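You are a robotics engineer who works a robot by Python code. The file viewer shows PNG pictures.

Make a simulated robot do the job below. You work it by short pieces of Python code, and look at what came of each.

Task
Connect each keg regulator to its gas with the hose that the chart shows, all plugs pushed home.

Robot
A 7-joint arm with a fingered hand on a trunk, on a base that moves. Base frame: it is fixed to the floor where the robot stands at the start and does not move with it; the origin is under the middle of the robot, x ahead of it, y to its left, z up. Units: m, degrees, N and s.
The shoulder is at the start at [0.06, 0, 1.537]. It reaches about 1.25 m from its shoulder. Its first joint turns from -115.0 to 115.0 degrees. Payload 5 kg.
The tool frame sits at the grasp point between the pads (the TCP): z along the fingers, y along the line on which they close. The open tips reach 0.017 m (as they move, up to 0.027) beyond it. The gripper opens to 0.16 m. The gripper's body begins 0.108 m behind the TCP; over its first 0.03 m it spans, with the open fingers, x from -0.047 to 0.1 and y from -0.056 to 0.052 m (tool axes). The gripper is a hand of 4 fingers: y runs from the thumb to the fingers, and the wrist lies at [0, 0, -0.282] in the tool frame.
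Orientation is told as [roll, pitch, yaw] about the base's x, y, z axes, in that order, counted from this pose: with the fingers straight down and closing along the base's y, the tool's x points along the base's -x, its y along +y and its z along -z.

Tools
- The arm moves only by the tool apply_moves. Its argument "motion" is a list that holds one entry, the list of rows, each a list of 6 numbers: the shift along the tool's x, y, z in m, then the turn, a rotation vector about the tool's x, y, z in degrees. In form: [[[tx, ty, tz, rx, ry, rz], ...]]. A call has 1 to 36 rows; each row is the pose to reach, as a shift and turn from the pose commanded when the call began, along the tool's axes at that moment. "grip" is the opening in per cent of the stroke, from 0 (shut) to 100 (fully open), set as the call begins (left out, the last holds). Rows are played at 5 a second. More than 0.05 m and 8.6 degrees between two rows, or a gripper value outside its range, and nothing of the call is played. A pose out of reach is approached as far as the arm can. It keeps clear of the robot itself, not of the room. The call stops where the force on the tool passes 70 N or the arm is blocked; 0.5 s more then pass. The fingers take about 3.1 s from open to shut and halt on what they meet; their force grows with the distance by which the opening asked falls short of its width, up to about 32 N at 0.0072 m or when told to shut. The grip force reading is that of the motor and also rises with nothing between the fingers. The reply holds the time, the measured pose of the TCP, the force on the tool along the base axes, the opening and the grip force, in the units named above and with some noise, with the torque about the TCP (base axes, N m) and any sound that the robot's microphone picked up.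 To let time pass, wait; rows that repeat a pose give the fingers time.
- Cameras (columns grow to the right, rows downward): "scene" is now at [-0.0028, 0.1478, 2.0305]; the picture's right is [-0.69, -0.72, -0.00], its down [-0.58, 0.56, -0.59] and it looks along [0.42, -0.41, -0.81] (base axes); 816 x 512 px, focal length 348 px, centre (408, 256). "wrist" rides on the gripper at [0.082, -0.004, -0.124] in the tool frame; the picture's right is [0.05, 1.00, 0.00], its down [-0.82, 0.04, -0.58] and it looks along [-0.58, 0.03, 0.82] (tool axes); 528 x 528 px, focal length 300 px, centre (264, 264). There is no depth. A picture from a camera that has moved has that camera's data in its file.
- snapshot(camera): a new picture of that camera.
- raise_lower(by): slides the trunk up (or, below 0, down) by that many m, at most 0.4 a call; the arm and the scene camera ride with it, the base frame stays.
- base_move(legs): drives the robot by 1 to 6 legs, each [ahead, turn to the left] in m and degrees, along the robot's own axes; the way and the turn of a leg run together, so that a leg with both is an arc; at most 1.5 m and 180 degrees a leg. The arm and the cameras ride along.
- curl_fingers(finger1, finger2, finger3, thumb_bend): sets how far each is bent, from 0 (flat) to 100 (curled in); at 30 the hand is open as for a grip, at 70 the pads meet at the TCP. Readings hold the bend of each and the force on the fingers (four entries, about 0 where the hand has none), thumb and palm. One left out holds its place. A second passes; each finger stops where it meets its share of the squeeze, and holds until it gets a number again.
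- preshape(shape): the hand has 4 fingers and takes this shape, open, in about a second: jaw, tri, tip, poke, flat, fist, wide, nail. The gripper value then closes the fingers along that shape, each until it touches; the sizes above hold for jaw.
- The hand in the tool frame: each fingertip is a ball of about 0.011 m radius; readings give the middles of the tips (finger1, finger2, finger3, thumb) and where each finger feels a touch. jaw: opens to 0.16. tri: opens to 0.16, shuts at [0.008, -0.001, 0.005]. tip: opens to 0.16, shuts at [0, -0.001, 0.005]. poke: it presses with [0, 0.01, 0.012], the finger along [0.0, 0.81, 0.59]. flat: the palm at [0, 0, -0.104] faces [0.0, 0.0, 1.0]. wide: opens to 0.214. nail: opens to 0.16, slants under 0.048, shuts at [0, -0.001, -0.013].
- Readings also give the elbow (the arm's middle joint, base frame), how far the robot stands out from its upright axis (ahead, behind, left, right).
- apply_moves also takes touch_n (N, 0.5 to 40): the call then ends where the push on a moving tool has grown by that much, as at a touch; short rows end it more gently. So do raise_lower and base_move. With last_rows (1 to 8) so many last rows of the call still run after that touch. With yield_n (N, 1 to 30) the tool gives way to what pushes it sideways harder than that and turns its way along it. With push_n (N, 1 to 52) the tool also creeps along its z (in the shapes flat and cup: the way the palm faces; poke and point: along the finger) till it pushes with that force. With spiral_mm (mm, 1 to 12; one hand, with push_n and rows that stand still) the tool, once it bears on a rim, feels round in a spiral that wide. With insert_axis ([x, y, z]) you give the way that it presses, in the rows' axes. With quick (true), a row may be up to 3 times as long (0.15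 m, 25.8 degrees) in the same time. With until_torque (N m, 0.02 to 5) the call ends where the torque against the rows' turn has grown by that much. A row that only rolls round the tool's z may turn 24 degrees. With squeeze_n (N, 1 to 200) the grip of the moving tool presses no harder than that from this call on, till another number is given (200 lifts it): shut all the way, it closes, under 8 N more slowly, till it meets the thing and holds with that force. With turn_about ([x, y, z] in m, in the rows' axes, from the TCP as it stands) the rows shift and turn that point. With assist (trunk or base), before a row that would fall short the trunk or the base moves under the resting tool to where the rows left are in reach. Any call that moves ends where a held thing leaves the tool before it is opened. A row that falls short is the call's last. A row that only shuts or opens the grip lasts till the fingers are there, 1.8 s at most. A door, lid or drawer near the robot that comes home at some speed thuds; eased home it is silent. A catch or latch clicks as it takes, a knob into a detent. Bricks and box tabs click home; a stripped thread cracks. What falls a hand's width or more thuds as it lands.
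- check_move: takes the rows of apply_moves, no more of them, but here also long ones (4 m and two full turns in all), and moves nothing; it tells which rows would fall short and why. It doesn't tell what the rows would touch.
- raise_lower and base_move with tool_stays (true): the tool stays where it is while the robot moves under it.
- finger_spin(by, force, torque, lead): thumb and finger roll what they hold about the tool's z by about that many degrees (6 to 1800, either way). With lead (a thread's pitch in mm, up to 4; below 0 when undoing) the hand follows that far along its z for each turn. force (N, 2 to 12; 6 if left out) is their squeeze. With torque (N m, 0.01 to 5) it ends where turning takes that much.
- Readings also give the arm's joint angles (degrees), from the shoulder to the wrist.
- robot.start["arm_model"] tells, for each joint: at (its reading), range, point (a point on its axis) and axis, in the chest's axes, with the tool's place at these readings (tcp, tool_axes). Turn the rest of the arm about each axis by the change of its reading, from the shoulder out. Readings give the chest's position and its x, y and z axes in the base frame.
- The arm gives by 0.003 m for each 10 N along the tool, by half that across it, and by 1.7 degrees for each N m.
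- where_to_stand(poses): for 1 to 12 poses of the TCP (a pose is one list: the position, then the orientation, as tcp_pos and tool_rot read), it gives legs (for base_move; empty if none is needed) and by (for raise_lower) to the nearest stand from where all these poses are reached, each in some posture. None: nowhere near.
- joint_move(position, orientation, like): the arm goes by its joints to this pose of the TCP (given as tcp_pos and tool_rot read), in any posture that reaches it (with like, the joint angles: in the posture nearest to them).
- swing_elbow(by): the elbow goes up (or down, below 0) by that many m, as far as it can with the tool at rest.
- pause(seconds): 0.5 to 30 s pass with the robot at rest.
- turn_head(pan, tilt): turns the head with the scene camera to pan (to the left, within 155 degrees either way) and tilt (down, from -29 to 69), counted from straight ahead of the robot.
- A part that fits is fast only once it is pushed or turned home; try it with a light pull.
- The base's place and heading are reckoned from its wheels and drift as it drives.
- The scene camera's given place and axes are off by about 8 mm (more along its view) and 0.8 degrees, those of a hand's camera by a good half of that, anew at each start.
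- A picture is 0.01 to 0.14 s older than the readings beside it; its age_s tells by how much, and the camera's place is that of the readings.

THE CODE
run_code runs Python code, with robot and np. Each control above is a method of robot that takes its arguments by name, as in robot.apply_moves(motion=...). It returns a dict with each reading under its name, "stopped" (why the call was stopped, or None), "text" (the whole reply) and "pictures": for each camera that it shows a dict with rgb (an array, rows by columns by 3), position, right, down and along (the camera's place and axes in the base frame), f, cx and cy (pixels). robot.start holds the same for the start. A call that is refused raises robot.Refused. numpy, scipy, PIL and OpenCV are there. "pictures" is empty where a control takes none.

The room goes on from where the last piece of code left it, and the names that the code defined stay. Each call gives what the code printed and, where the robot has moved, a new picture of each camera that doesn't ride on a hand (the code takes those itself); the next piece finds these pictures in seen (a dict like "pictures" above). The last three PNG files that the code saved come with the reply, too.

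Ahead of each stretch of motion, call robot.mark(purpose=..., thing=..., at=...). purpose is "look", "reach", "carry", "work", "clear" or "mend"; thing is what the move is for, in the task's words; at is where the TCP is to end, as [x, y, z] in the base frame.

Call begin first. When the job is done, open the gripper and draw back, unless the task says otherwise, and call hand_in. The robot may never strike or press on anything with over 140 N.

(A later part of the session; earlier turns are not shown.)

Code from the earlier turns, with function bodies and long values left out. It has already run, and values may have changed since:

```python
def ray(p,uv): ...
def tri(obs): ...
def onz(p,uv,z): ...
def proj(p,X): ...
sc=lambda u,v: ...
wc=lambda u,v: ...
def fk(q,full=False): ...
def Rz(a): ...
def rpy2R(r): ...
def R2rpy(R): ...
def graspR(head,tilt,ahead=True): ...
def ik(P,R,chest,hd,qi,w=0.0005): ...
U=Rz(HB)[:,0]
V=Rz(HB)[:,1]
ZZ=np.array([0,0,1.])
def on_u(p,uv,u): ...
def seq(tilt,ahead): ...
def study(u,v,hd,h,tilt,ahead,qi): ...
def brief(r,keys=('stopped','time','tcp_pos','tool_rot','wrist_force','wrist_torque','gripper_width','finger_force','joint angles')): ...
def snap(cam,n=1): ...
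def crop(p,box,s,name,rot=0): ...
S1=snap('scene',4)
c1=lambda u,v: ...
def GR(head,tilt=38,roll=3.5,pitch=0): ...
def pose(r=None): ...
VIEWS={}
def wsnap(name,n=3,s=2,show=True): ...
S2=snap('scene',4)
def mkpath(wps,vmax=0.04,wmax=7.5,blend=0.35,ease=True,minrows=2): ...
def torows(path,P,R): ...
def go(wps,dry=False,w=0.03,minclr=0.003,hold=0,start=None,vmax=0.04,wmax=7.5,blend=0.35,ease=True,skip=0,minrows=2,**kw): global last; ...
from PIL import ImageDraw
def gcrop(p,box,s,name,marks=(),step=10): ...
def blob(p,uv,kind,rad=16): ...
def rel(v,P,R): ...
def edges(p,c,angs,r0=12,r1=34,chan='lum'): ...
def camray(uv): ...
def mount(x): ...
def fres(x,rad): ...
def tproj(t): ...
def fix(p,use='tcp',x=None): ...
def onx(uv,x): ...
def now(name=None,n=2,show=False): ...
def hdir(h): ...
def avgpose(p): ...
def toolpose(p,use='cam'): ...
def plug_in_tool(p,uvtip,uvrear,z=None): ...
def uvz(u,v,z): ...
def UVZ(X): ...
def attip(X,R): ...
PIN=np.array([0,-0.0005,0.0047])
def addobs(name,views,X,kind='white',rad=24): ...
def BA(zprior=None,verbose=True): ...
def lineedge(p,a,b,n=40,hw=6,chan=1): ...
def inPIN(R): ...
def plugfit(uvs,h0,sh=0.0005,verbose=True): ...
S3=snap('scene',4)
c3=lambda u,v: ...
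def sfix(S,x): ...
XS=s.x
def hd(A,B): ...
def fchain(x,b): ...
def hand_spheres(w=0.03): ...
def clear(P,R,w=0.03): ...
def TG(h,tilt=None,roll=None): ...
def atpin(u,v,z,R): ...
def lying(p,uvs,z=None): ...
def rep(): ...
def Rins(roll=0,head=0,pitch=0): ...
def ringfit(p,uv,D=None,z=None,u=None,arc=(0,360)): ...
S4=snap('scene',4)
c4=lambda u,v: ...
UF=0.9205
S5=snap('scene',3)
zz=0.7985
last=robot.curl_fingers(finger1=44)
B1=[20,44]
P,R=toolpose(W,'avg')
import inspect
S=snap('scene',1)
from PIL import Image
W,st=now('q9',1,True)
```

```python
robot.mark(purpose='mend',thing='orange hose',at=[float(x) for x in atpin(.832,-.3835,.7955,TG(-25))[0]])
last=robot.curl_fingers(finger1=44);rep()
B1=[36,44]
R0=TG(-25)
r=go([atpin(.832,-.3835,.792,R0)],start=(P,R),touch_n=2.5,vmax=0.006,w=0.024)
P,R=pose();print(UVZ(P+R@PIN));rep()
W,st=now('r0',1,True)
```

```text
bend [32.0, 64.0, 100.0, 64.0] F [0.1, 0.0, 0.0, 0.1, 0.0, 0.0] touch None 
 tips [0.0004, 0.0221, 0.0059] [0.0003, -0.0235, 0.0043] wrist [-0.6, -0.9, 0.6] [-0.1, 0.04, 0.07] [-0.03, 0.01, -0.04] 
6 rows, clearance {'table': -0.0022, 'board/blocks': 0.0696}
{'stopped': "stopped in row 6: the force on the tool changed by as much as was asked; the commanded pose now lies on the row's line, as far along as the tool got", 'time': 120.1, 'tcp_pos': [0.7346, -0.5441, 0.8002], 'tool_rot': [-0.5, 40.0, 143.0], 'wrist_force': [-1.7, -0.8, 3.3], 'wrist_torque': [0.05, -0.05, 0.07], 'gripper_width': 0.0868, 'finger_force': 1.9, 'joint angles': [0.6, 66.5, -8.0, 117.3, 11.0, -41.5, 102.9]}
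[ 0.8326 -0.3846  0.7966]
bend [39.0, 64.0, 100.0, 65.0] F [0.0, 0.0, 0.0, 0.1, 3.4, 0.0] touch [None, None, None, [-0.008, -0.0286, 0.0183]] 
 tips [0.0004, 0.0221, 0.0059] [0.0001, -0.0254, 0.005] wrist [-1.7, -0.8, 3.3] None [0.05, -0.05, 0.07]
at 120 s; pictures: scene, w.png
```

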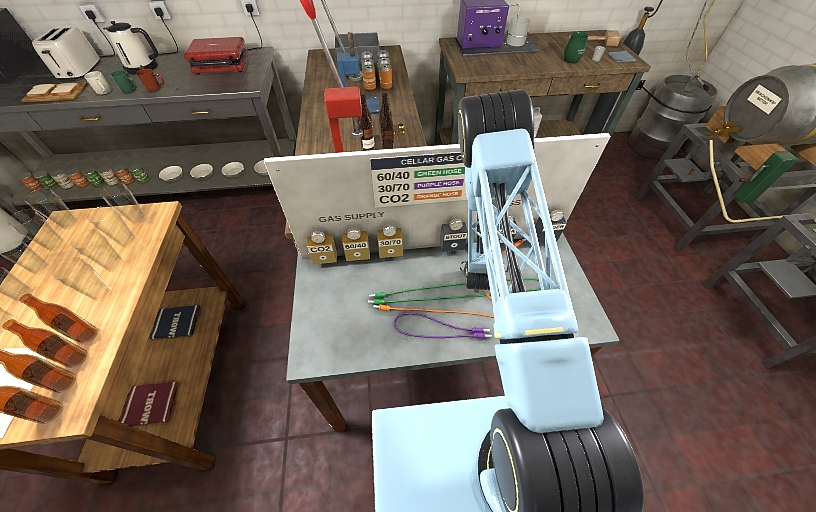

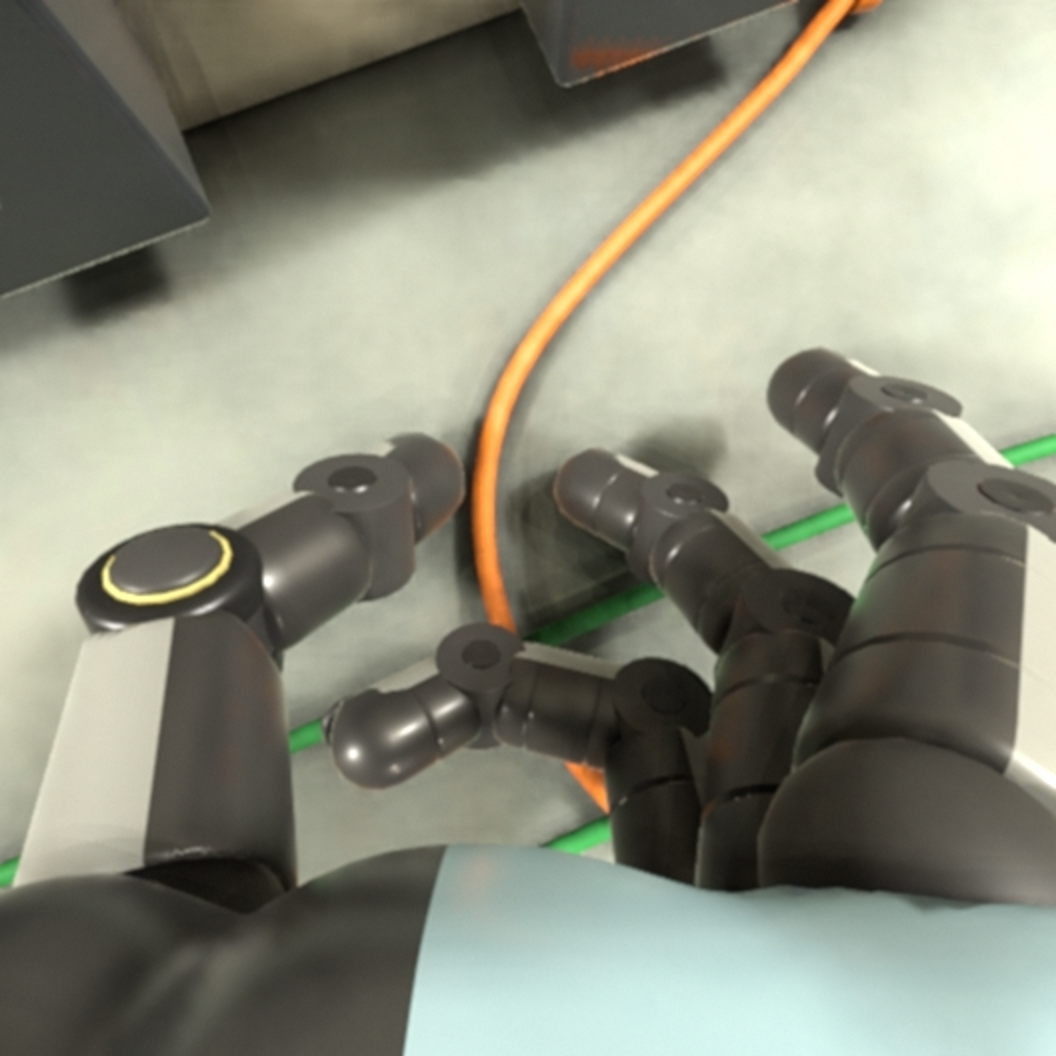

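```python
B1=[39,44]
robot.mark(purpose='mend',thing='orange hose',at=[float(x) for x in atpin(.828,-.27,.797,TG(15))[0]])
r=go([atpin(.832,-.37,.797,TG(-22)),atpin(.828,-.27,.797,TG(15))],start=(P,R),vmax=0.012,wmax=5,w=0.024)
P,R=pose();print(UVZ(P+R@PIN));rep()
W,st=now('r1',1,True)
```

```text
12 rows, clearance {'table': 0.0026, 'board/blocks': 0.036}
{'stopped': None, 'time': 123.0, 'tcp_pos': [0.7518, -0.4342, 0.7998], 'tool_rot': [-0.2, 40.3, -176.9], 'wrist_force': [0.2, -0.6, 0.3], 'wrist_torque': [-0.01, 0.02, -0.01], 'gripper_width': 0.0779, 'finger_force': 0.2, 'joint angles': [4.1, 66.5, -5.9, 118.8, -25.1, -47.3, 94.5]}
[ 0.827  -0.2714  0.7962]
bend [44.0, 64.0, 100.0, 64.0] F [0.0, 0.0, 0.1, 0.0, 0.8, 0.0] touch [None, None, None, [-0.0085, -0.0281, 0.0192]] 
 tips [0.0002, 0.0226, 0.0068] [-0.0009, -0.0246, 0.0038] wrist [0.2, -0.6, 0.3] None [-0.01, 0.02, -0.01]
at 123 s; pictures: scene, w.png
```

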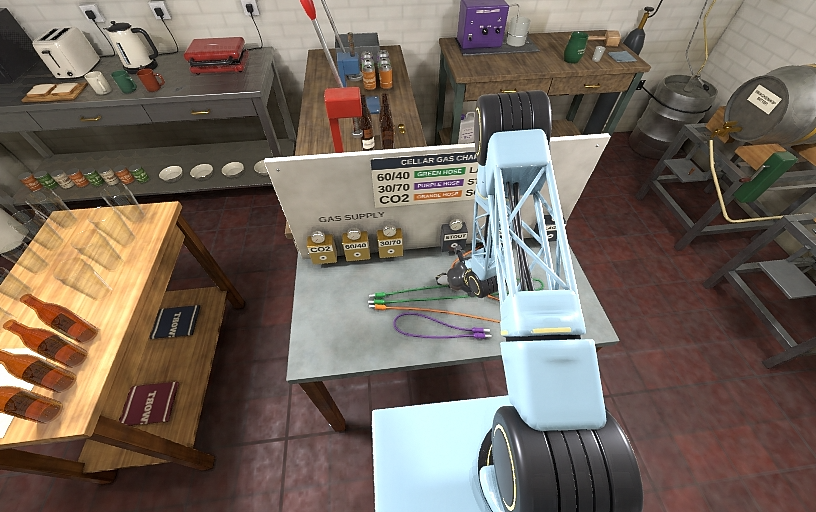

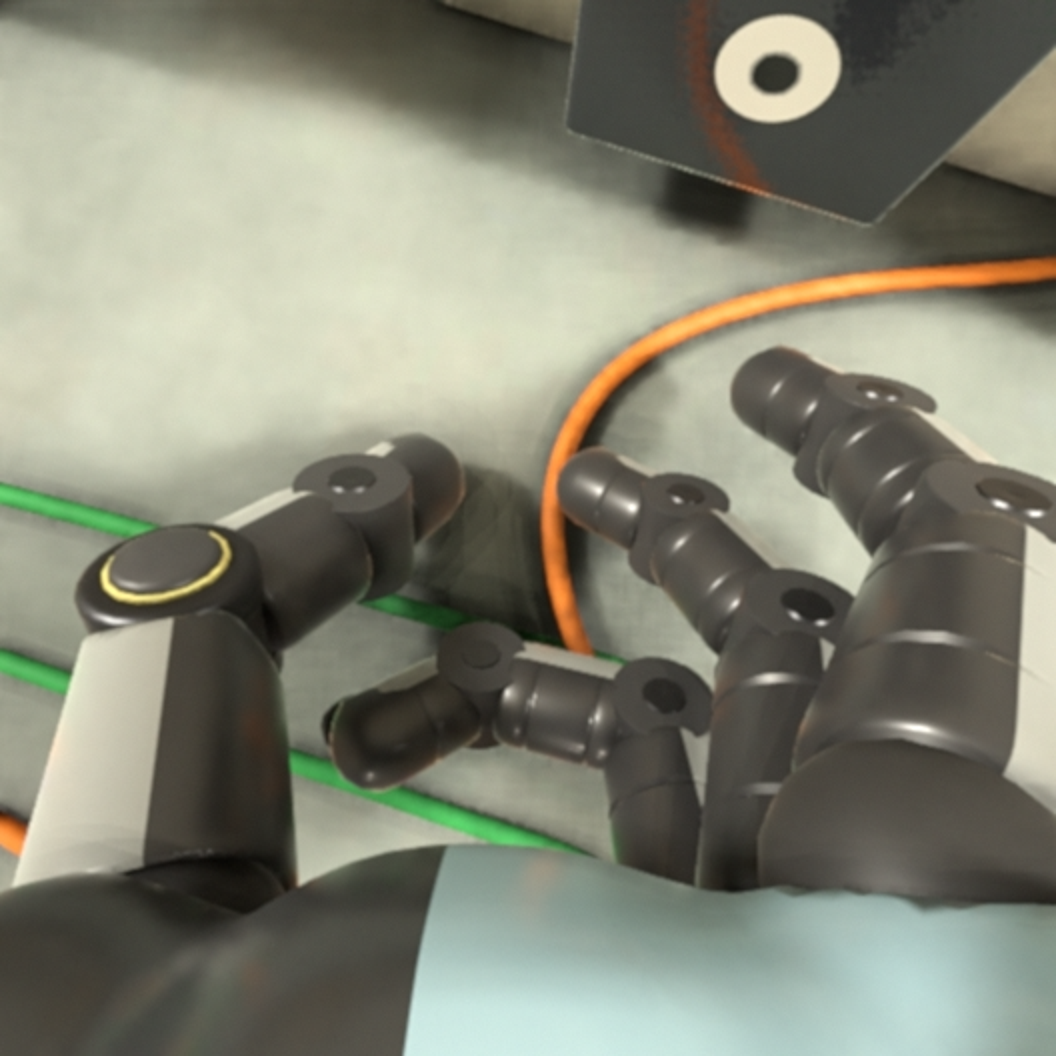

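```python
S=snap('scene',3)
gcrop(S,(340,200,640,370),5,'s.png',step=20)
f_=fix(W,'avg')
for uv in [(276,255),(300,192),(350,160),(420,145),(527,134),(290,325)]:
    print(uv,UVZ(onz(f_,uv,0.784)))
```

```text
(276, 255) [ 0.8266 -0.2843  0.784 ]
(300, 192) [ 0.8652 -0.2864  0.784 ]
(350, 160) [ 0.8926 -0.3083  0.784 ]
(420, 145) [ 0.9147 -0.345   0.784 ]
(527, 134) [ 0.9423 -0.4048  0.784 ]
(290, 325) [ 0.7923 -0.3033  0.784 ]
at 123 s; pictures: s.png
```

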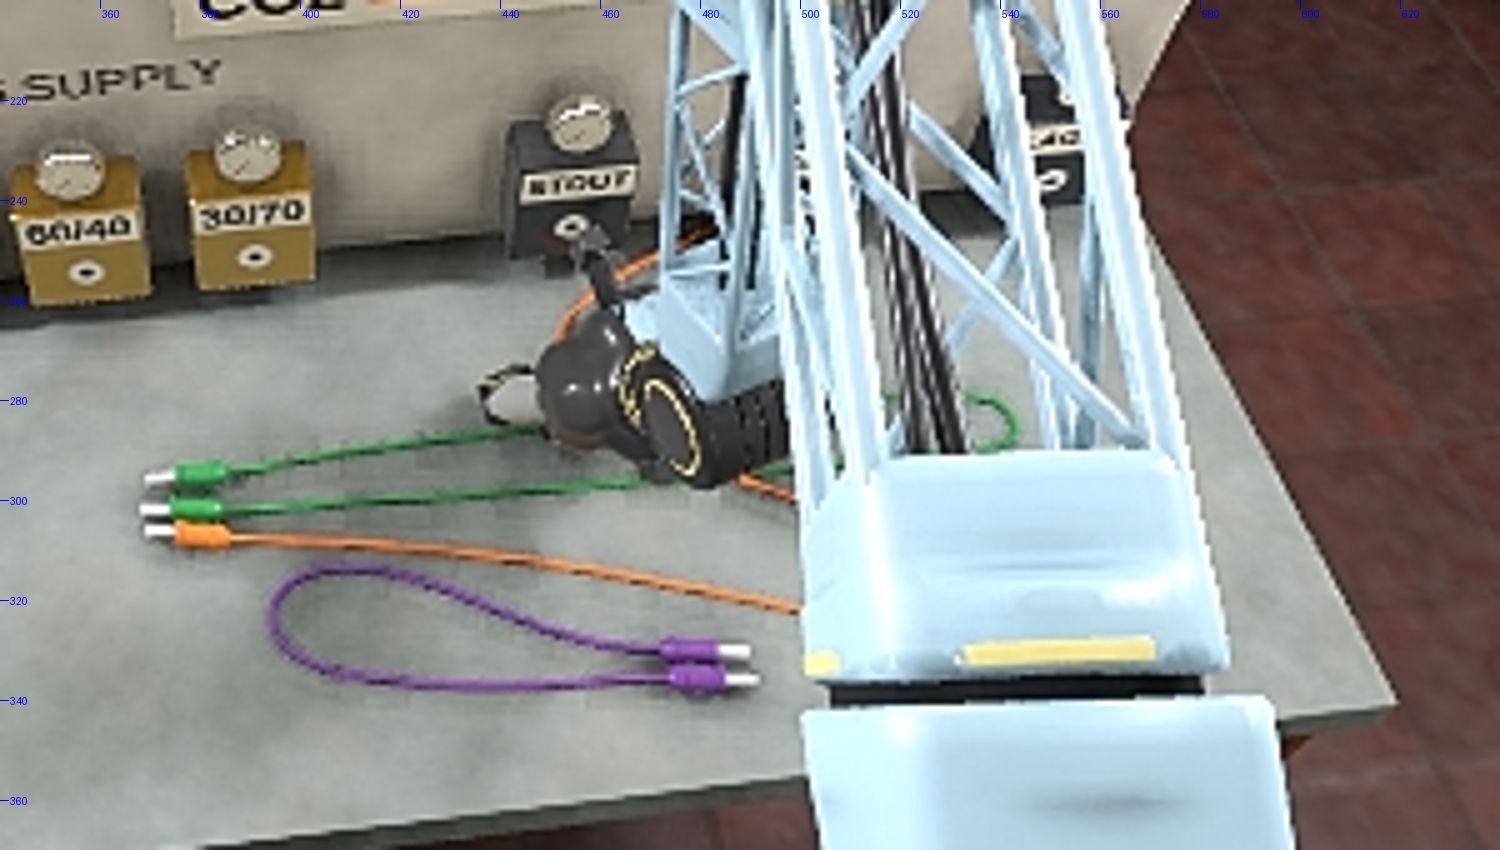

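```python
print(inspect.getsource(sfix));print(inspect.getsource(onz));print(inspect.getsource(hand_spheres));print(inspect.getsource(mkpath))
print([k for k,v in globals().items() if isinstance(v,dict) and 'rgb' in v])
print(list(VIEWS.keys()))
S0=robot.start['pictures']['scene']
Image.fromarray(S0['rgb']).resize((1632,1024),Image.LANCZOS).save('s0.png')
```

```text
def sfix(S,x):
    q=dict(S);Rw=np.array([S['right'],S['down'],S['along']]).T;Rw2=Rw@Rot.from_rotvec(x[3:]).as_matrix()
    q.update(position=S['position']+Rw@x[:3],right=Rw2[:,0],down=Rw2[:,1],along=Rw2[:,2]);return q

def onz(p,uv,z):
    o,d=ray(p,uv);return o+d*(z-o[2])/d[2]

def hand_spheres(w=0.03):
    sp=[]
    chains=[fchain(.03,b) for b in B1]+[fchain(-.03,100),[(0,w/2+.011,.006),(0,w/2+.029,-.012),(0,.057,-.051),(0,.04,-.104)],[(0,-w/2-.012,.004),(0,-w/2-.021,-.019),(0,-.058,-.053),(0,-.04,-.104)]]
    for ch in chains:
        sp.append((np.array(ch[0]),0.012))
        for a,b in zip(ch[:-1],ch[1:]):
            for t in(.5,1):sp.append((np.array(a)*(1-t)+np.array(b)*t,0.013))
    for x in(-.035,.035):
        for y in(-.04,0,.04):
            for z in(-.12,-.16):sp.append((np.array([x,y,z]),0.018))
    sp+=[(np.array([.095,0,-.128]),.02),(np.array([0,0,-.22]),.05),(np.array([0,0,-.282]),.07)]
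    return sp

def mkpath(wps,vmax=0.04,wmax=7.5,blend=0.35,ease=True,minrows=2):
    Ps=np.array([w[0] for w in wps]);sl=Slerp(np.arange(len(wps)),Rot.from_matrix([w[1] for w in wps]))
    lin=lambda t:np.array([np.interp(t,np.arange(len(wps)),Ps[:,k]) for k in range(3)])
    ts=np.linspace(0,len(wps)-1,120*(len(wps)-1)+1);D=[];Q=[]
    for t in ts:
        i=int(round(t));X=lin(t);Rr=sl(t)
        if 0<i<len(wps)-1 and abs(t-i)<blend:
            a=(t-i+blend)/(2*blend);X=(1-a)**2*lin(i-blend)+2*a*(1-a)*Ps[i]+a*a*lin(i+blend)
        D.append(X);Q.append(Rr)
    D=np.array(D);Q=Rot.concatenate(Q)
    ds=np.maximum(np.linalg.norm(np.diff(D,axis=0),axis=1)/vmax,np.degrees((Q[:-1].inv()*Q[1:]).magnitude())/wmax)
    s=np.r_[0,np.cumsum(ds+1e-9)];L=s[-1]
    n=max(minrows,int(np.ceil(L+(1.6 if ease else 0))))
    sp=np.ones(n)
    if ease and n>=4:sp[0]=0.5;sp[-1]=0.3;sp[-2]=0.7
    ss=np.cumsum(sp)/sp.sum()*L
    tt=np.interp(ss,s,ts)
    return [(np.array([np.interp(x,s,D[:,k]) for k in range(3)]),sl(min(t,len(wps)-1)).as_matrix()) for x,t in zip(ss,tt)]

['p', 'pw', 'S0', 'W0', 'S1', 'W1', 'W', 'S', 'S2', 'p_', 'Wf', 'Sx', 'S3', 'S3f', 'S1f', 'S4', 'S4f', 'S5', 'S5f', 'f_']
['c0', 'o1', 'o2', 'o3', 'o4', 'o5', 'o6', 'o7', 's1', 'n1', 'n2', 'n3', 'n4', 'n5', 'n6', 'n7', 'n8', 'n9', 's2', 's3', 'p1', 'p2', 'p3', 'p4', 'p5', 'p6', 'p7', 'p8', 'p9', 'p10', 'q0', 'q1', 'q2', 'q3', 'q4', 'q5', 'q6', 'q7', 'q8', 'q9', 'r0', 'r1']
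at 123 s; pictures: s0.png
```

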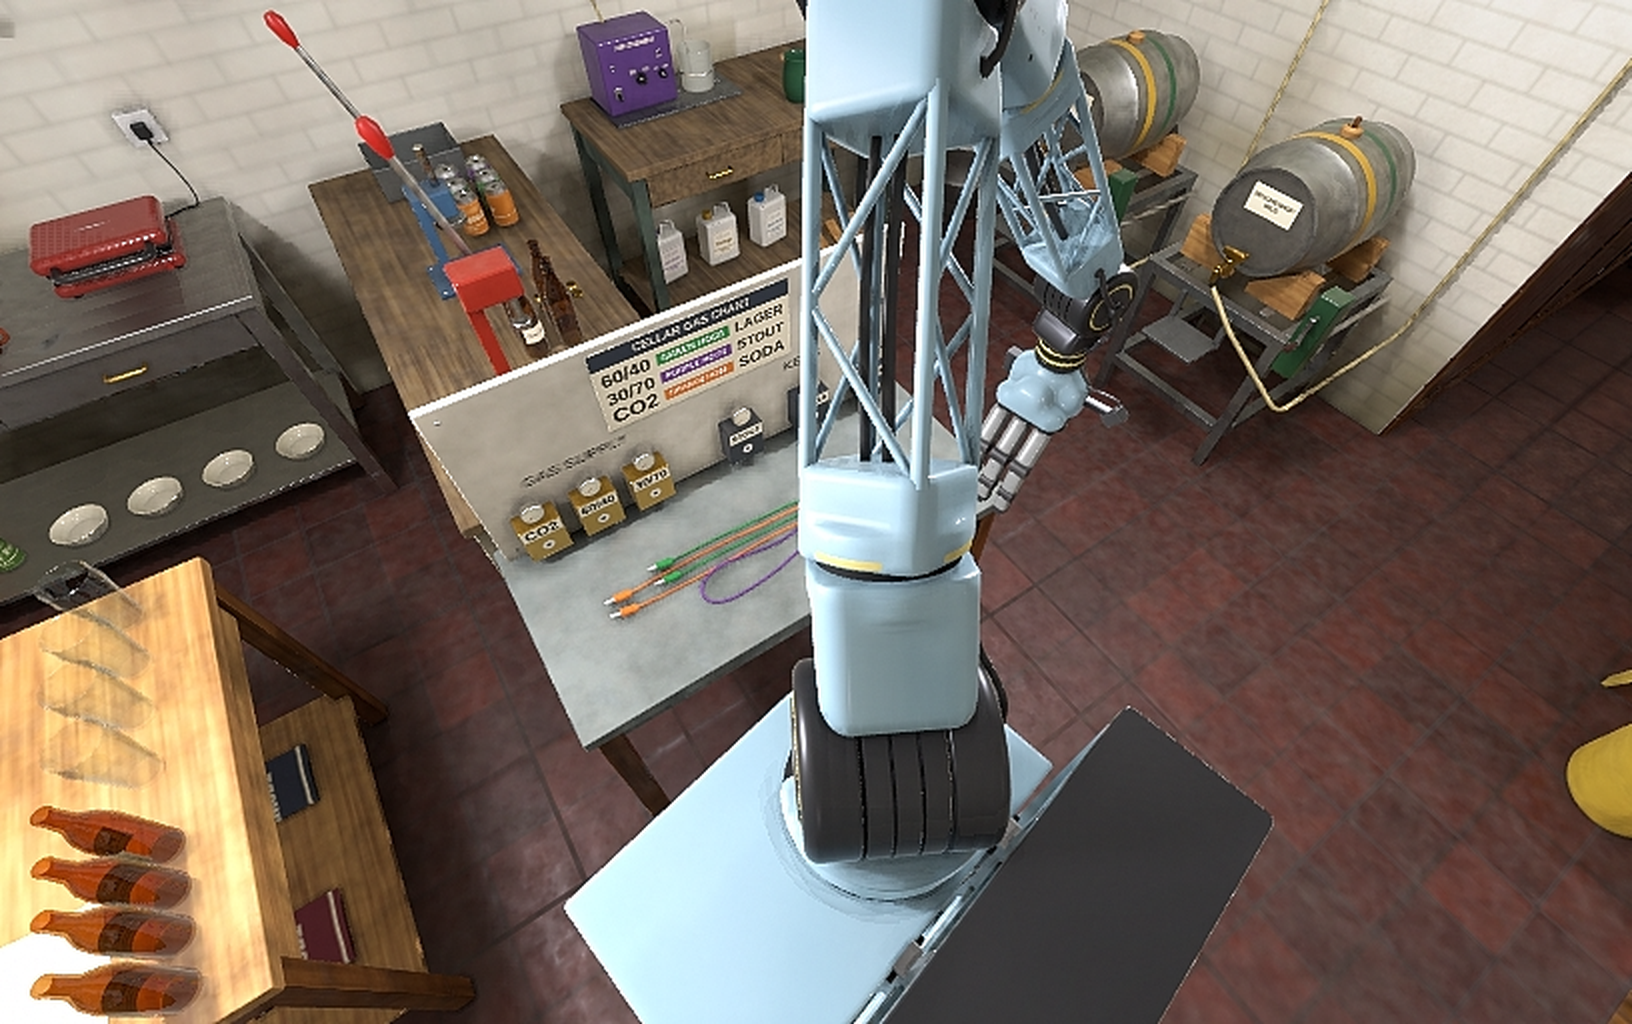

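```python
import cv2
def topview(S,z=0.784,res=0.001,u0=0.45,u1=1.0,v0=0.30,v1=-0.82):
    f=sfix(S,XS)
    us=np.arange(u1,u0,-res);vs=np.arange(v0,v1,-res)
    X=us[:,None,None]*U+vs[None,:,None]*V+z*ZZ
    d=X-np.array(f['position']);zz=d@np.array(f['along'])
    mx=(d@np.array(f['right']))/zz*f['f']+f['cx']-0.5;my=(d@np.array(f['down']))/zz*f['f']+f['cy']-0.5
    im=cv2.remap(np.ascontiguousarray(S['rgb']).astype(np.uint8),mx.astype(np.float32),my.astype(np.float32),cv2.INTER_CUBIC)
    im=Image.fromarray(im);dr=ImageDraw.Draw(im)
    for u in np.arange(0.5,1.0,0.1):
        y=(u1-u)/res;dr.line([(0,y),(12,y)],fill=(0,0,255));dr.text((14,y-5),'%.1f'%u,fill=(0,0,255))
    for v in np.arange(-0.8,0.3,0.1):
        x=(v0-v)/res;dr.line([(x,0),(x,12)],fill=(0,0,255));dr.text((x+2,12),'%.1f'%v,fill=(0,0,255))
        for u in np.arange(0.5,1.0,0.1):
            y=(u1-u)/res;dr.line([(x-3,y),(x+3,y)],fill=(0,0,255));dr.line([(x,y-3),(x,y+3)],fill=(0,0,255))
    return im
def stack(ims,name):
    w=max(i.width for i in ims);o=Image.new('RGB',(w,sum(i.height for i in ims)));y=0
    for i in ims:o.paste(i,(0,y));y+=i.height
    o.save(name)
stack([topview(s) for s in (S1,S2,S3)],'a.png')
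stack([topview(s) for s in (S4,S5,S)],'b.png')
```

```text
at 123 s; pictures: a.png, b.png
```

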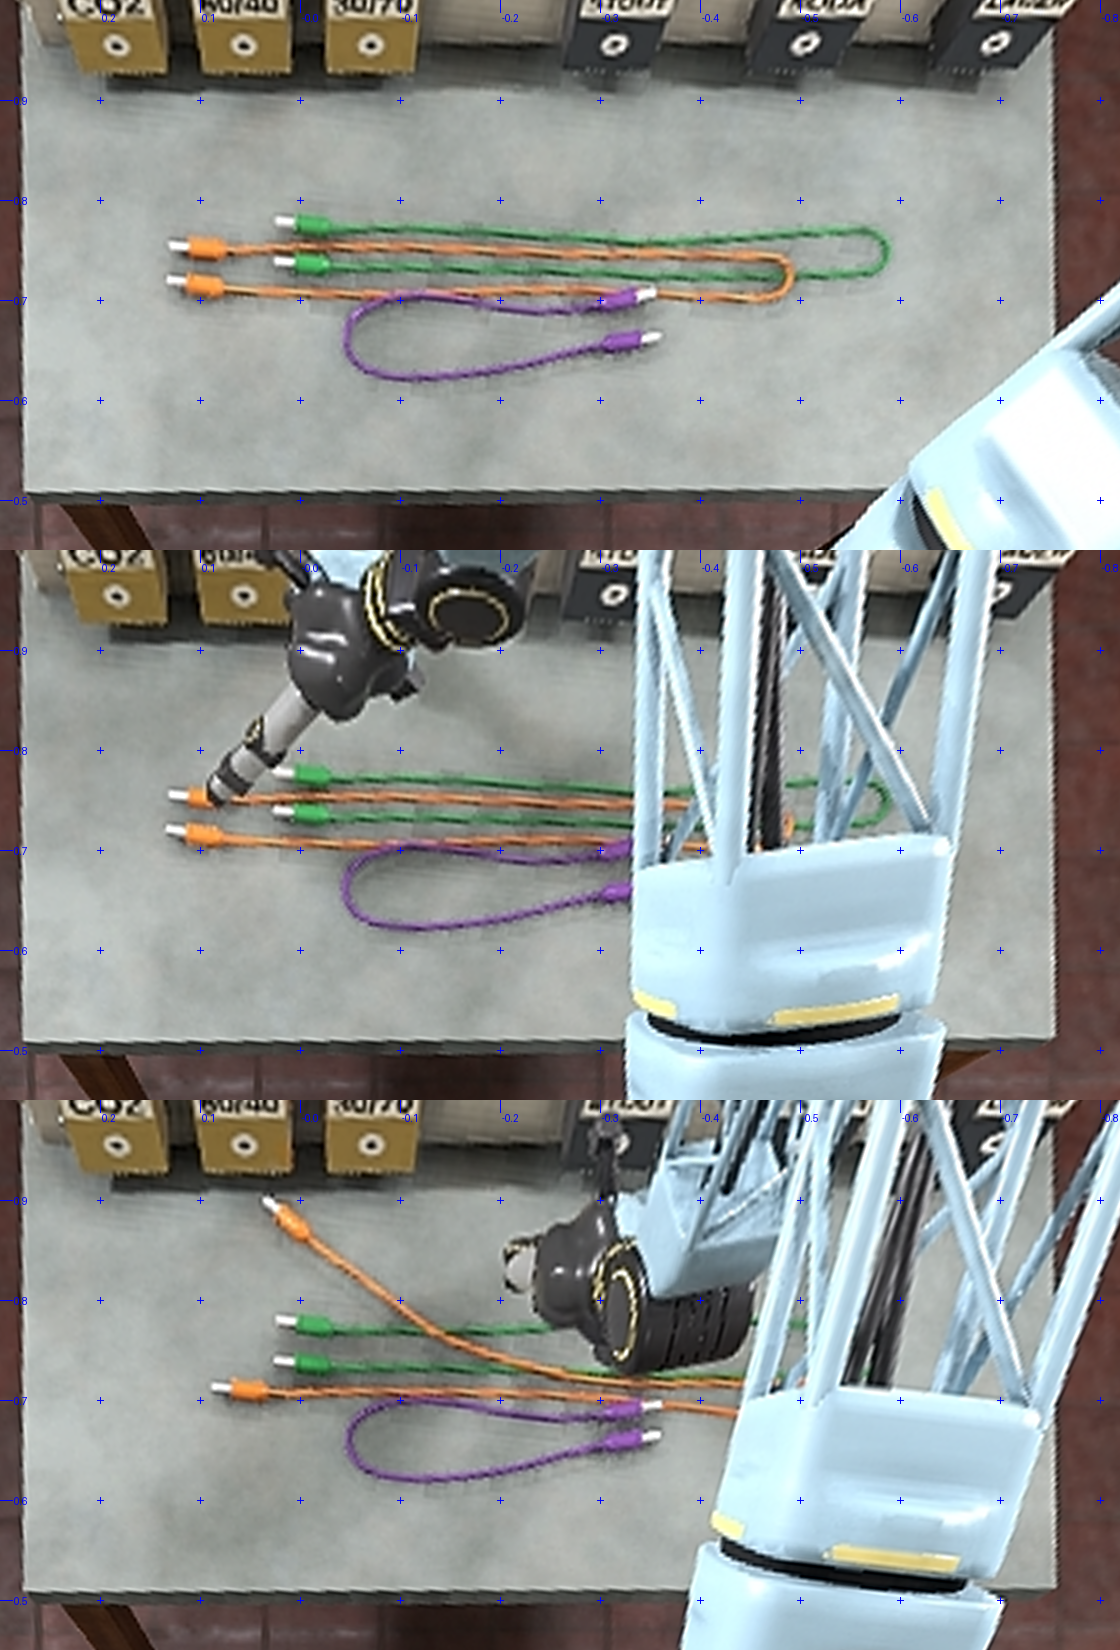

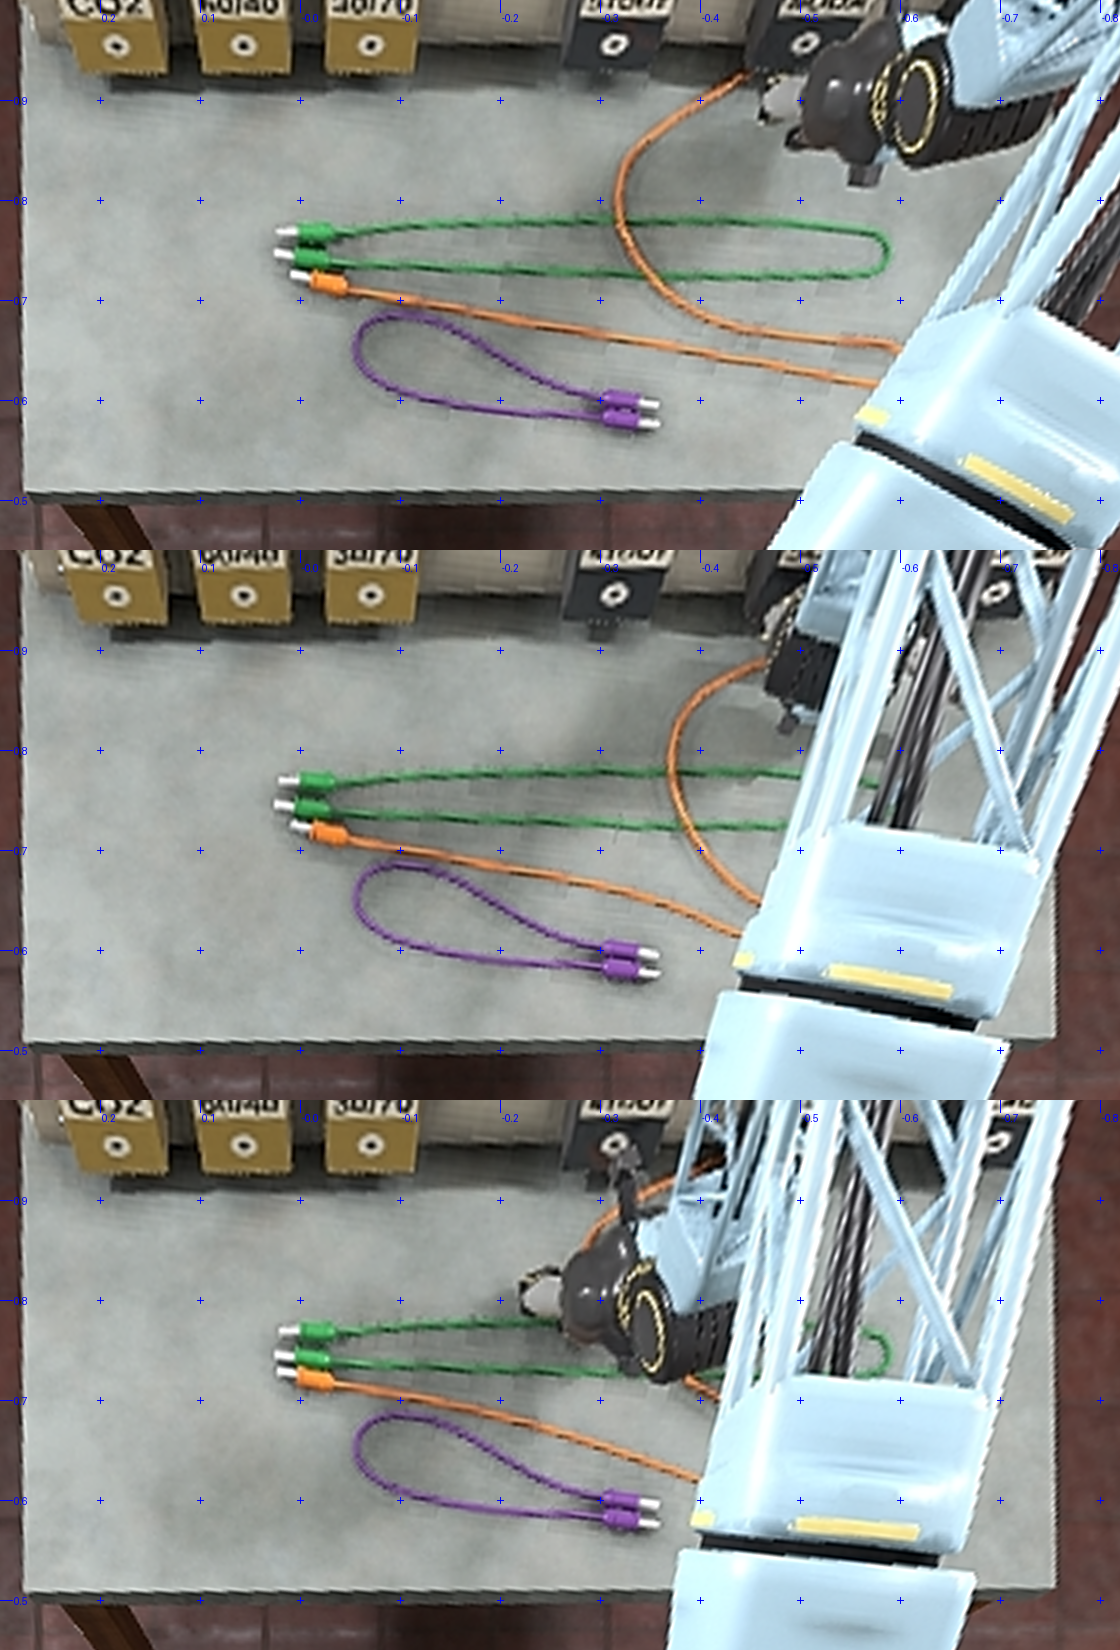

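```python
from scipy.optimize import minimize
from scipy.interpolate import splprep,splev
import time
class Hose:
    def __init__(s,L=1.27,n=50,w=60.,fp=6.,mub=0.5,bend=0.07):
        s.n=n;s.h=L/n;s.L=L;s.sv=np.arange(n+1)*s.h
        s.f=np.full(n+1,w*s.h);s.f[[1,2,-2,-3]]+=fp/2
        sm=s.sv[1:-1];k=np.exp(-((sm-L/2)/(bend/2.2))**2);s.k0=-k/k.sum()*np.pi
        s.EI=np.ones(n-1);s.EI[[0,1,-1,-2]]=30;s.mub=mub
    def pts(s,x):
        th=x[2:];return np.vstack([[0,0],np.cumsum(s.h*np.c_[np.cos(th),np.sin(th)],0)])+x[:2]
    def fromcurve(s,P):
        P=np.array(P);tck,_=splprep(P.T,s=0,k=3);Q=np.array(splev(np.linspace(0,1,2000),tck)).T
        l=np.r_[0,np.cumsum(np.linalg.norm(np.diff(Q,axis=0),axis=1))];s.len0=l[-1]
        Q=np.c_[np.interp(s.sv*l[-1]/s.L,l,Q[:,0]),np.interp(s.sv*l[-1]/s.L,l,Q[:,1])]
        d=np.diff(Q,axis=0);return np.r_[Q[0],np.unwrap(np.arctan2(d[:,1],d[:,0]))]
    def step(s,x,pins=(),eps=2e-4,it=400,clamp=None):
        P0=s.pts(x);nb=getattr(s,'nb',np.zeros(s.n+1))
        def E(y):
            th=y[2:];P=s.pts(y);dk=np.diff(th)-s.k0
            e=.5*np.sum(s.EI*dk**2)/s.h;gth=np.zeros(s.n);m=s.EI*dk/s.h;gth[1:]+=m;gth[:-1]-=m
            D=P-P0;r=np.sqrt((D**2).sum(1)+eps**2);e+=np.sum(s.f*r);G=(s.f/r)[:,None]*D
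            pen=np.maximum(P[:,0]-0.962,0);e+=.5*1e5*np.sum(pen**2);G[:,0]+=1e5*pen
            rv=np.sqrt(D[:,1]**2+eps**2);e+=np.sum(s.mub*nb*rv);G[:,1]+=s.mub*nb*D[:,1]/rv
            s.F=[]
            for sp,X in pins:
                i=min(int(sp/s.h),s.n-1);a=sp/s.h-i;q=(1-a)*P[i]+a*P[i+1]-X;e+=.5*1e5*q@q;G[i]+=1e5*q*(1-a);G[i+1]+=1e5*q*a;s.F.append(-1e5*q)
            C=np.cumsum(G[::-1],0)[::-1]
            gth+=s.h*(-np.sin(th)*C[1:,0]+np.cos(th)*C[1:,1])
            return e,np.r_[C[0],gth]
        y=minimize(E,x,jac=True,method='L-BFGS-B',options=dict(maxiter=it,maxcor=30,ftol=1e-13)).x;E(y)
        s.nb=.5*nb+.5*1e5*np.maximum(s.pts(y)[:,0]-0.962,0);return y
def drawh(im,Q,col,res=0.001,u1=1.0,v0=.30):
    ImageDraw.Draw(im).line([((v0-q[1])/res,(u1-q[0])/res) for q in Q],fill=col,width=1)
# curve from near plug tip to far plug tip (pre-slide)
pre=[(.722,.008),(.712,-.05),(.685,-.2),(.655,-.35),(.60,-.47),(.565,-.56),(.555,-.60),(.575,-.615),(.598,-.59),(.64,-.49),(.70,-.41),(.78,-.372),(.83,-.383),(.88,-.44),(.932,-.54),(.958,-.59)]
h=Hose();x0=h.fromcurve(pre);print(h.len0,np.degrees(x0[2:]).round())
```

```text
1.294882214650245 [ -99. -100. -101. -101. -101. -100. -100.  -99.  -98.  -98.  -99. -101. -103. -107. -112. -115. -116. -116. -114. -110. -109. -111. -115. -113.
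  -70.   -4.   58.   66.   68.   69.   67.   62.   56.   51.   45.   38.   29.   18.    3.  -12.  -29.  -45.  -55.  -59.  -61.  -63.  -64.  -64.
  -63.  -62.]
at 123 s; pictures: none, as the robot has not moved
```

```python
def mk(w,fp):
    h=Hose(L=1.29,w=w,fp=fp);h.k0=-h.k0;return h
def matpt(h,x,X):
    P=h.pts(x);ss=np.linspace(0,h.L,2000);Q=np.c_[np.interp(ss,h.sv,P[:,0]),np.interp(ss,h.sv,P[:,1])]
    d=np.linalg.norm(Q-X,axis=1)+(ss<h.L/2)*1;i=d.argmin();return ss[i],Q[i]
def dragto(h,x,sp,pts,ds=0.01):
    P=h.pts(x);cur=np.array([np.interp(sp,h.sv,P[:,0]),np.interp(sp,h.sv,P[:,1])]);log=[]
    for T in pts:
        T=np.array(T);n=max(1,int(np.ceil(np.linalg.norm(T-cur)/ds)))
        for k in range(1,n+1):
            x=h.step(x,[(sp,cur+(T-cur)*k/n)]);F=h.F[0];th=np.degrees(x[2+min(int(sp/h.h),h.n-1)])
            log.append((round(th),round(np.degrees(np.arctan2(F[1],F[0]))-th-90),round(np.linalg.norm(F))))
        cur=T
    return x,log
def settle(h,x,n=3):
    for _ in range(n):x=h.step(x)
    return x
t=time.time();ims=[];RES={}
for w,fp in [(60,6),(150,15),(400,30)]:
    h=mk(w,fp);x=settle(h,h.fromcurve(pre));im=topview(S);drawh(im,h.pts(x),(255,255,0))
    sp,_=matpt(h,x,np.array([.83,-.383]));x,log=dragto(h,x,sp,[(.8266,-.284)]);drawh(im,h.pts(x),(255,0,0));print(w,sp,log);RES[w]=(h,x,sp)
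    drawh(im,h.pts(settle(h,x)),(0,255,255));ims.append(im)
stack(ims,'a.png');print(time.time()-t)
```

```text
60 1.049294647323662 [(-18, -2, 70), (-14, -18, 91), (-11, -23, 104), (-10, -23, 107), (-9, -23, 109), (-9, -23, 110), (-8, -23, 112), (-7, -23, 113), (-7, -23, 114), (-6, -23, 114), (-6, -23, 115), (-5, -23, 116)]
150 1.0383241620810406 [(-23, 22, 96), (-19, 5, 119), (-16, -6, 147), (-12, -14, 178), (-9, -18, 204), (-7, -20, 216), (-6, -20, 222), (-5, -20, 226), (-4, -20, 229), (-3, -20, 231), (-2, -20, 232)]
400 1.0409054527263633 [(-26, 33, 198), (-22, 21, 217), (-18, 9, 245), (-14, -2, 281), (-10, -10, 323), (-7, -16, 367), (-4, -20, 405), (-1, -21, 432), (0, -22, 449), (2, -23, 460), (3, -23, 467)]
6.451944828033447
at 123 s; pictures: a.png
```

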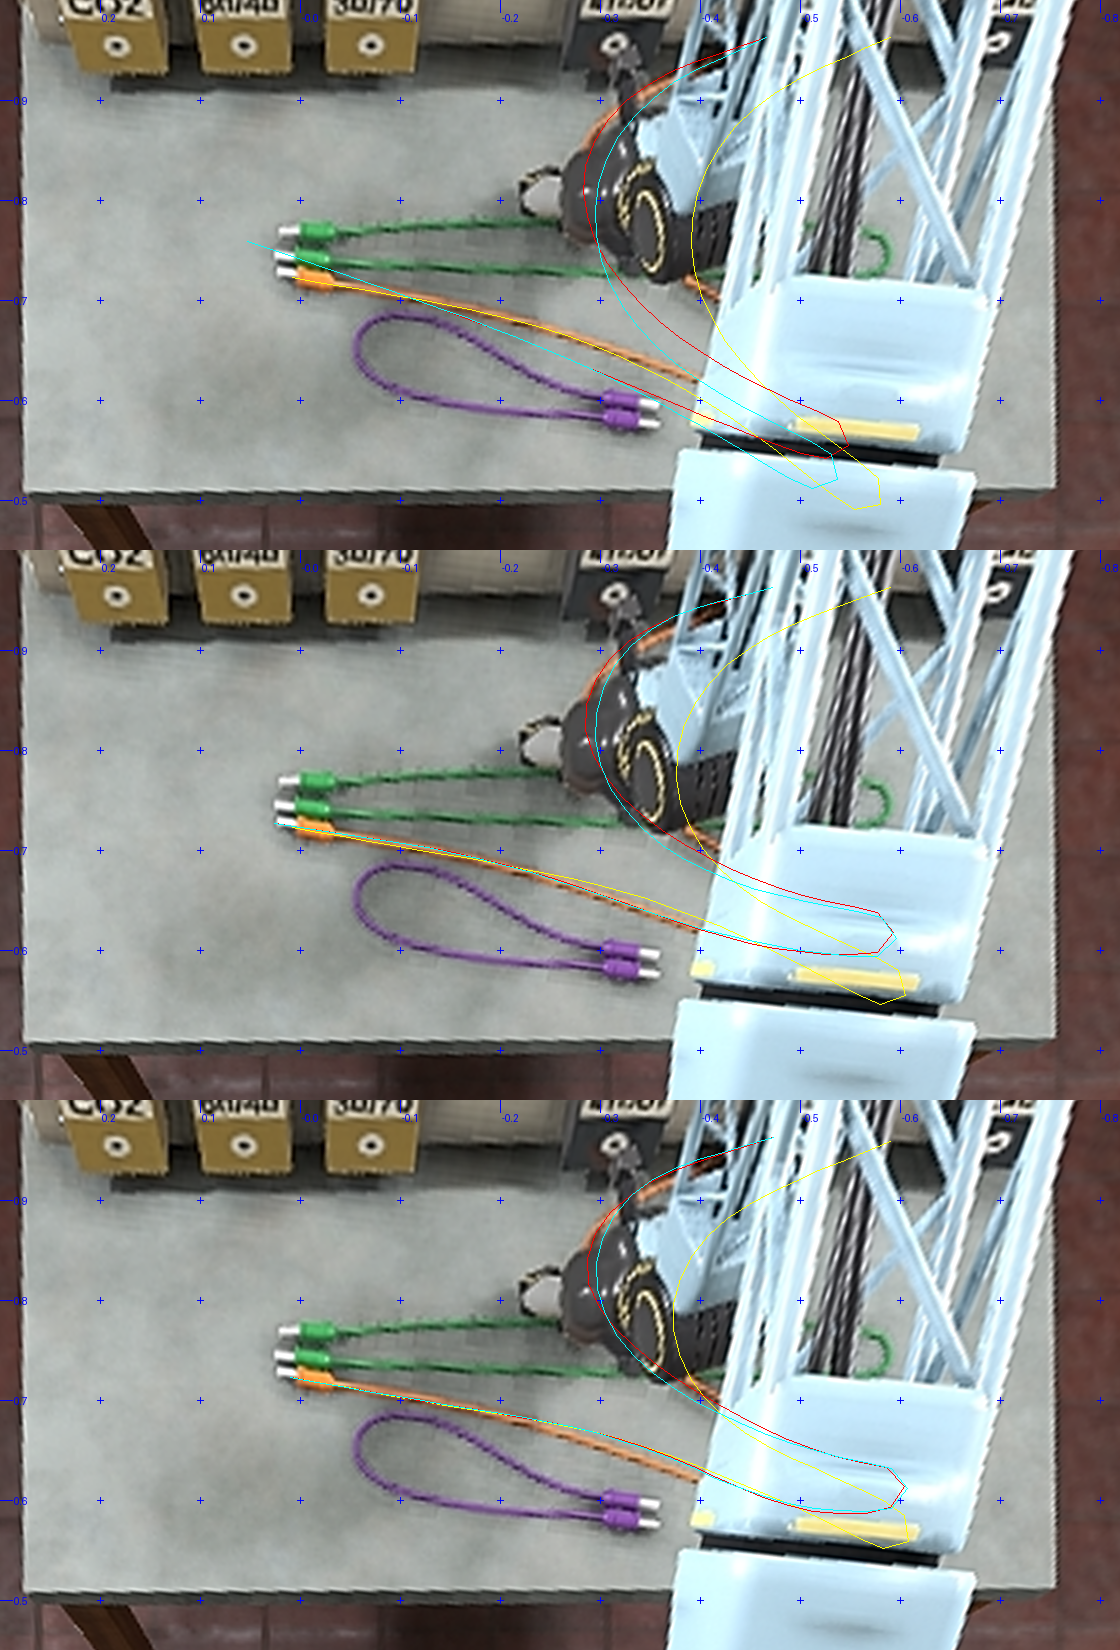

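```python
def at(h,x,sp):
    P=h.pts(x);return np.array([np.interp(sp,h.sv,P[:,0]),np.interp(sp,h.sv,P[:,1])])
def dragslip(h,x,sp,pts,mu=1.0,ds=0.008):
    cur=at(h,x,sp);log=[]
    for T in pts:
        T=np.array(T);n=max(1,int(np.ceil(np.linalg.norm(T-cur)/ds)))
        for k in range(1,n+1):
            X=cur+(T-cur)*k/n
            for j in range(12):
                nb=getattr(h,'nb',0)
                y=h.step(x,[(sp,X)],it=200);F=h.F[0];th=np.degrees(np.interp(sp,h.sv[:-1]+h.h/2,y[2:]))
                a=(np.degrees(np.arctan2(F[1],F[0]))-th-90+180)%360-180
                if abs(a)<=np.degrees(np.arctan(mu)):break
                h.nb=nb;sp+=-0.0012*np.sign(a)
            x=y;log.append((round(th),round(a),round(h.L-sp,3)))
        cur=T
    return x,sp,log
def plugs(h,x):
    P=h.pts(x);return 'tip',P[-1].round(3),'head',round(np.degrees(x[-1]))
t=time.time();ims=[]
for w,fp in [(170,17),(350,30)]:
    h=mk(w,fp);x=settle(h,h.fromcurve(pre));sp,_=matpt(h,x,np.array([.83,-.383]));x,log=dragto(h,x,sp,[(.8266,-.284)]);RES[w]=(h,x,sp)
    im=topview(S)
    xb,spb,log=dragslip(h,x,sp,[(.715,-.20)]);print('B',log[::2]);drawh(im,h.pts(xb),(255,0,0));xb=settle(h,xb);drawh(im,h.pts(xb),(255,255,0));print(plugs(h,xb))
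    xi=settle(h,x)
    for stroke in range(2):
        P_=h.pts(xi);k=[i for i in range(30,50) if P_[i,0]>0.895][0];spi=np.interp(.895,P_[k-1:k+1,0],h.sv[k-1:k+1]);q=at(h,xi,spi)
        xi,spi,log=dragslip(h,xi,spi,[(q[0]-0.01,q[1]+.05),(.83,q[1]+.12)]);print('I',q,log[::2]);xi=settle(h,xi);drawh(im,h.pts(xi),(0,255,255));print(plugs(h,xi))
    ims.append(im)
stack(ims,'a.png');print(time.time()-t)
```

```text
B [(4, -6, np.float64(0.251)), (7, -8, np.float64(0.251)), (12, -12, np.float64(0.251)), (16, -17, np.float64(0.251)), (21, -21, np.float64(0.251)), (26, -25, np.float64(0.251)), (31, -29, np.float64(0.251)), (36, -33, np.float64(0.251)), (42, -35, np.float64(0.251))]
('tip', array([ 0.959, -0.151]), 'head', 4)
I [ 0.895  -0.3233] [(-39, 43, np.float64(0.168)), (-35, 32, np.float64(0.168)), (-30, 18, np.float64(0.168)), (-25, 3, np.float64(0.168)), (-22, 15, np.float64(0.168)), (-18, 14, np.float64(0.168)), (-14, 10, np.float64(0.168)), (-9, 5, np.float64(0.168)), (-3, -3, np.float64(0.168)), (3, -13, np.float64(0.168))]
('tip', array([ 0.963, -0.295]), 'head', -41)
I [ 0.895  -0.2382] [(-32, 37, np.float64(0.09)), (-27, 14, np.float64(0.09)), (-22, -5, np.float64(0.09)), (-17, -20, np.float64(0.09)), (-8, 19, np.float64(0.09)), (6, 38, np.float64(0.095)), (21, 4, np.float64(0.099)), (30, 30, np.float64(0.101)), (38, -16, np.float64(0.101)), (45, -31, np.float64(0.099))]
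('tip', array([ 0.902, -0.05 ]), 'head', 44)
B [(5, 2, np.float64(0.249)), (8, -2, np.float64(0.249)), (14, -8, np.float64(0.249)), (19, -15, np.float64(0.249)), (24, -19, np.float64(0.249)), (28, -22, np.float64(0.249)), (32, -25, np.float64(0.249)), (36, -27, np.float64(0.249)), (39, -29, np.float64(0.249))]
('tip', array([ 0.947, -0.248]), 'head', -27)
I [ 0.895  -0.3235] [(-39, 44, np.float64(0.169)), (-34, 41, np.float64(0.17)), (-28, 27, np.float64(0.17)), (-22, 9, np.float64(0.17)), (-19, 23, np.float64(0.17)), (-16, 22, np.float64(0.17)), (-11, 18, np.float64(0.17)), (-5, 10, np.float64(0.17)), (1, 0, np.float64(0.17)), (9, -14, np.float64(0.17))]
('tip', array([ 0.963, -0.297]), 'head', -48)
I [ 0.895  -0.2279] [(-31, 39, np.float64(0.099)), (-26, 18, np.float64(0.099)), (-20, -4, np.float64(0.099)), (-13, -21, np.float64(0.099)), (-7, -12, np.float64(0.099)), (4, -11, np.float64(0.099)), (22, 29, np.float64(0.099)), (36, -9, np.float64(0.099)), (46, -30, np.float64(0.096)), (53, -31, np.float64(0.092))]
('tip', array([ 0.888, -0.038]), 'head', 52)
12.040470838546753
at 123 s; pictures: a.png
```

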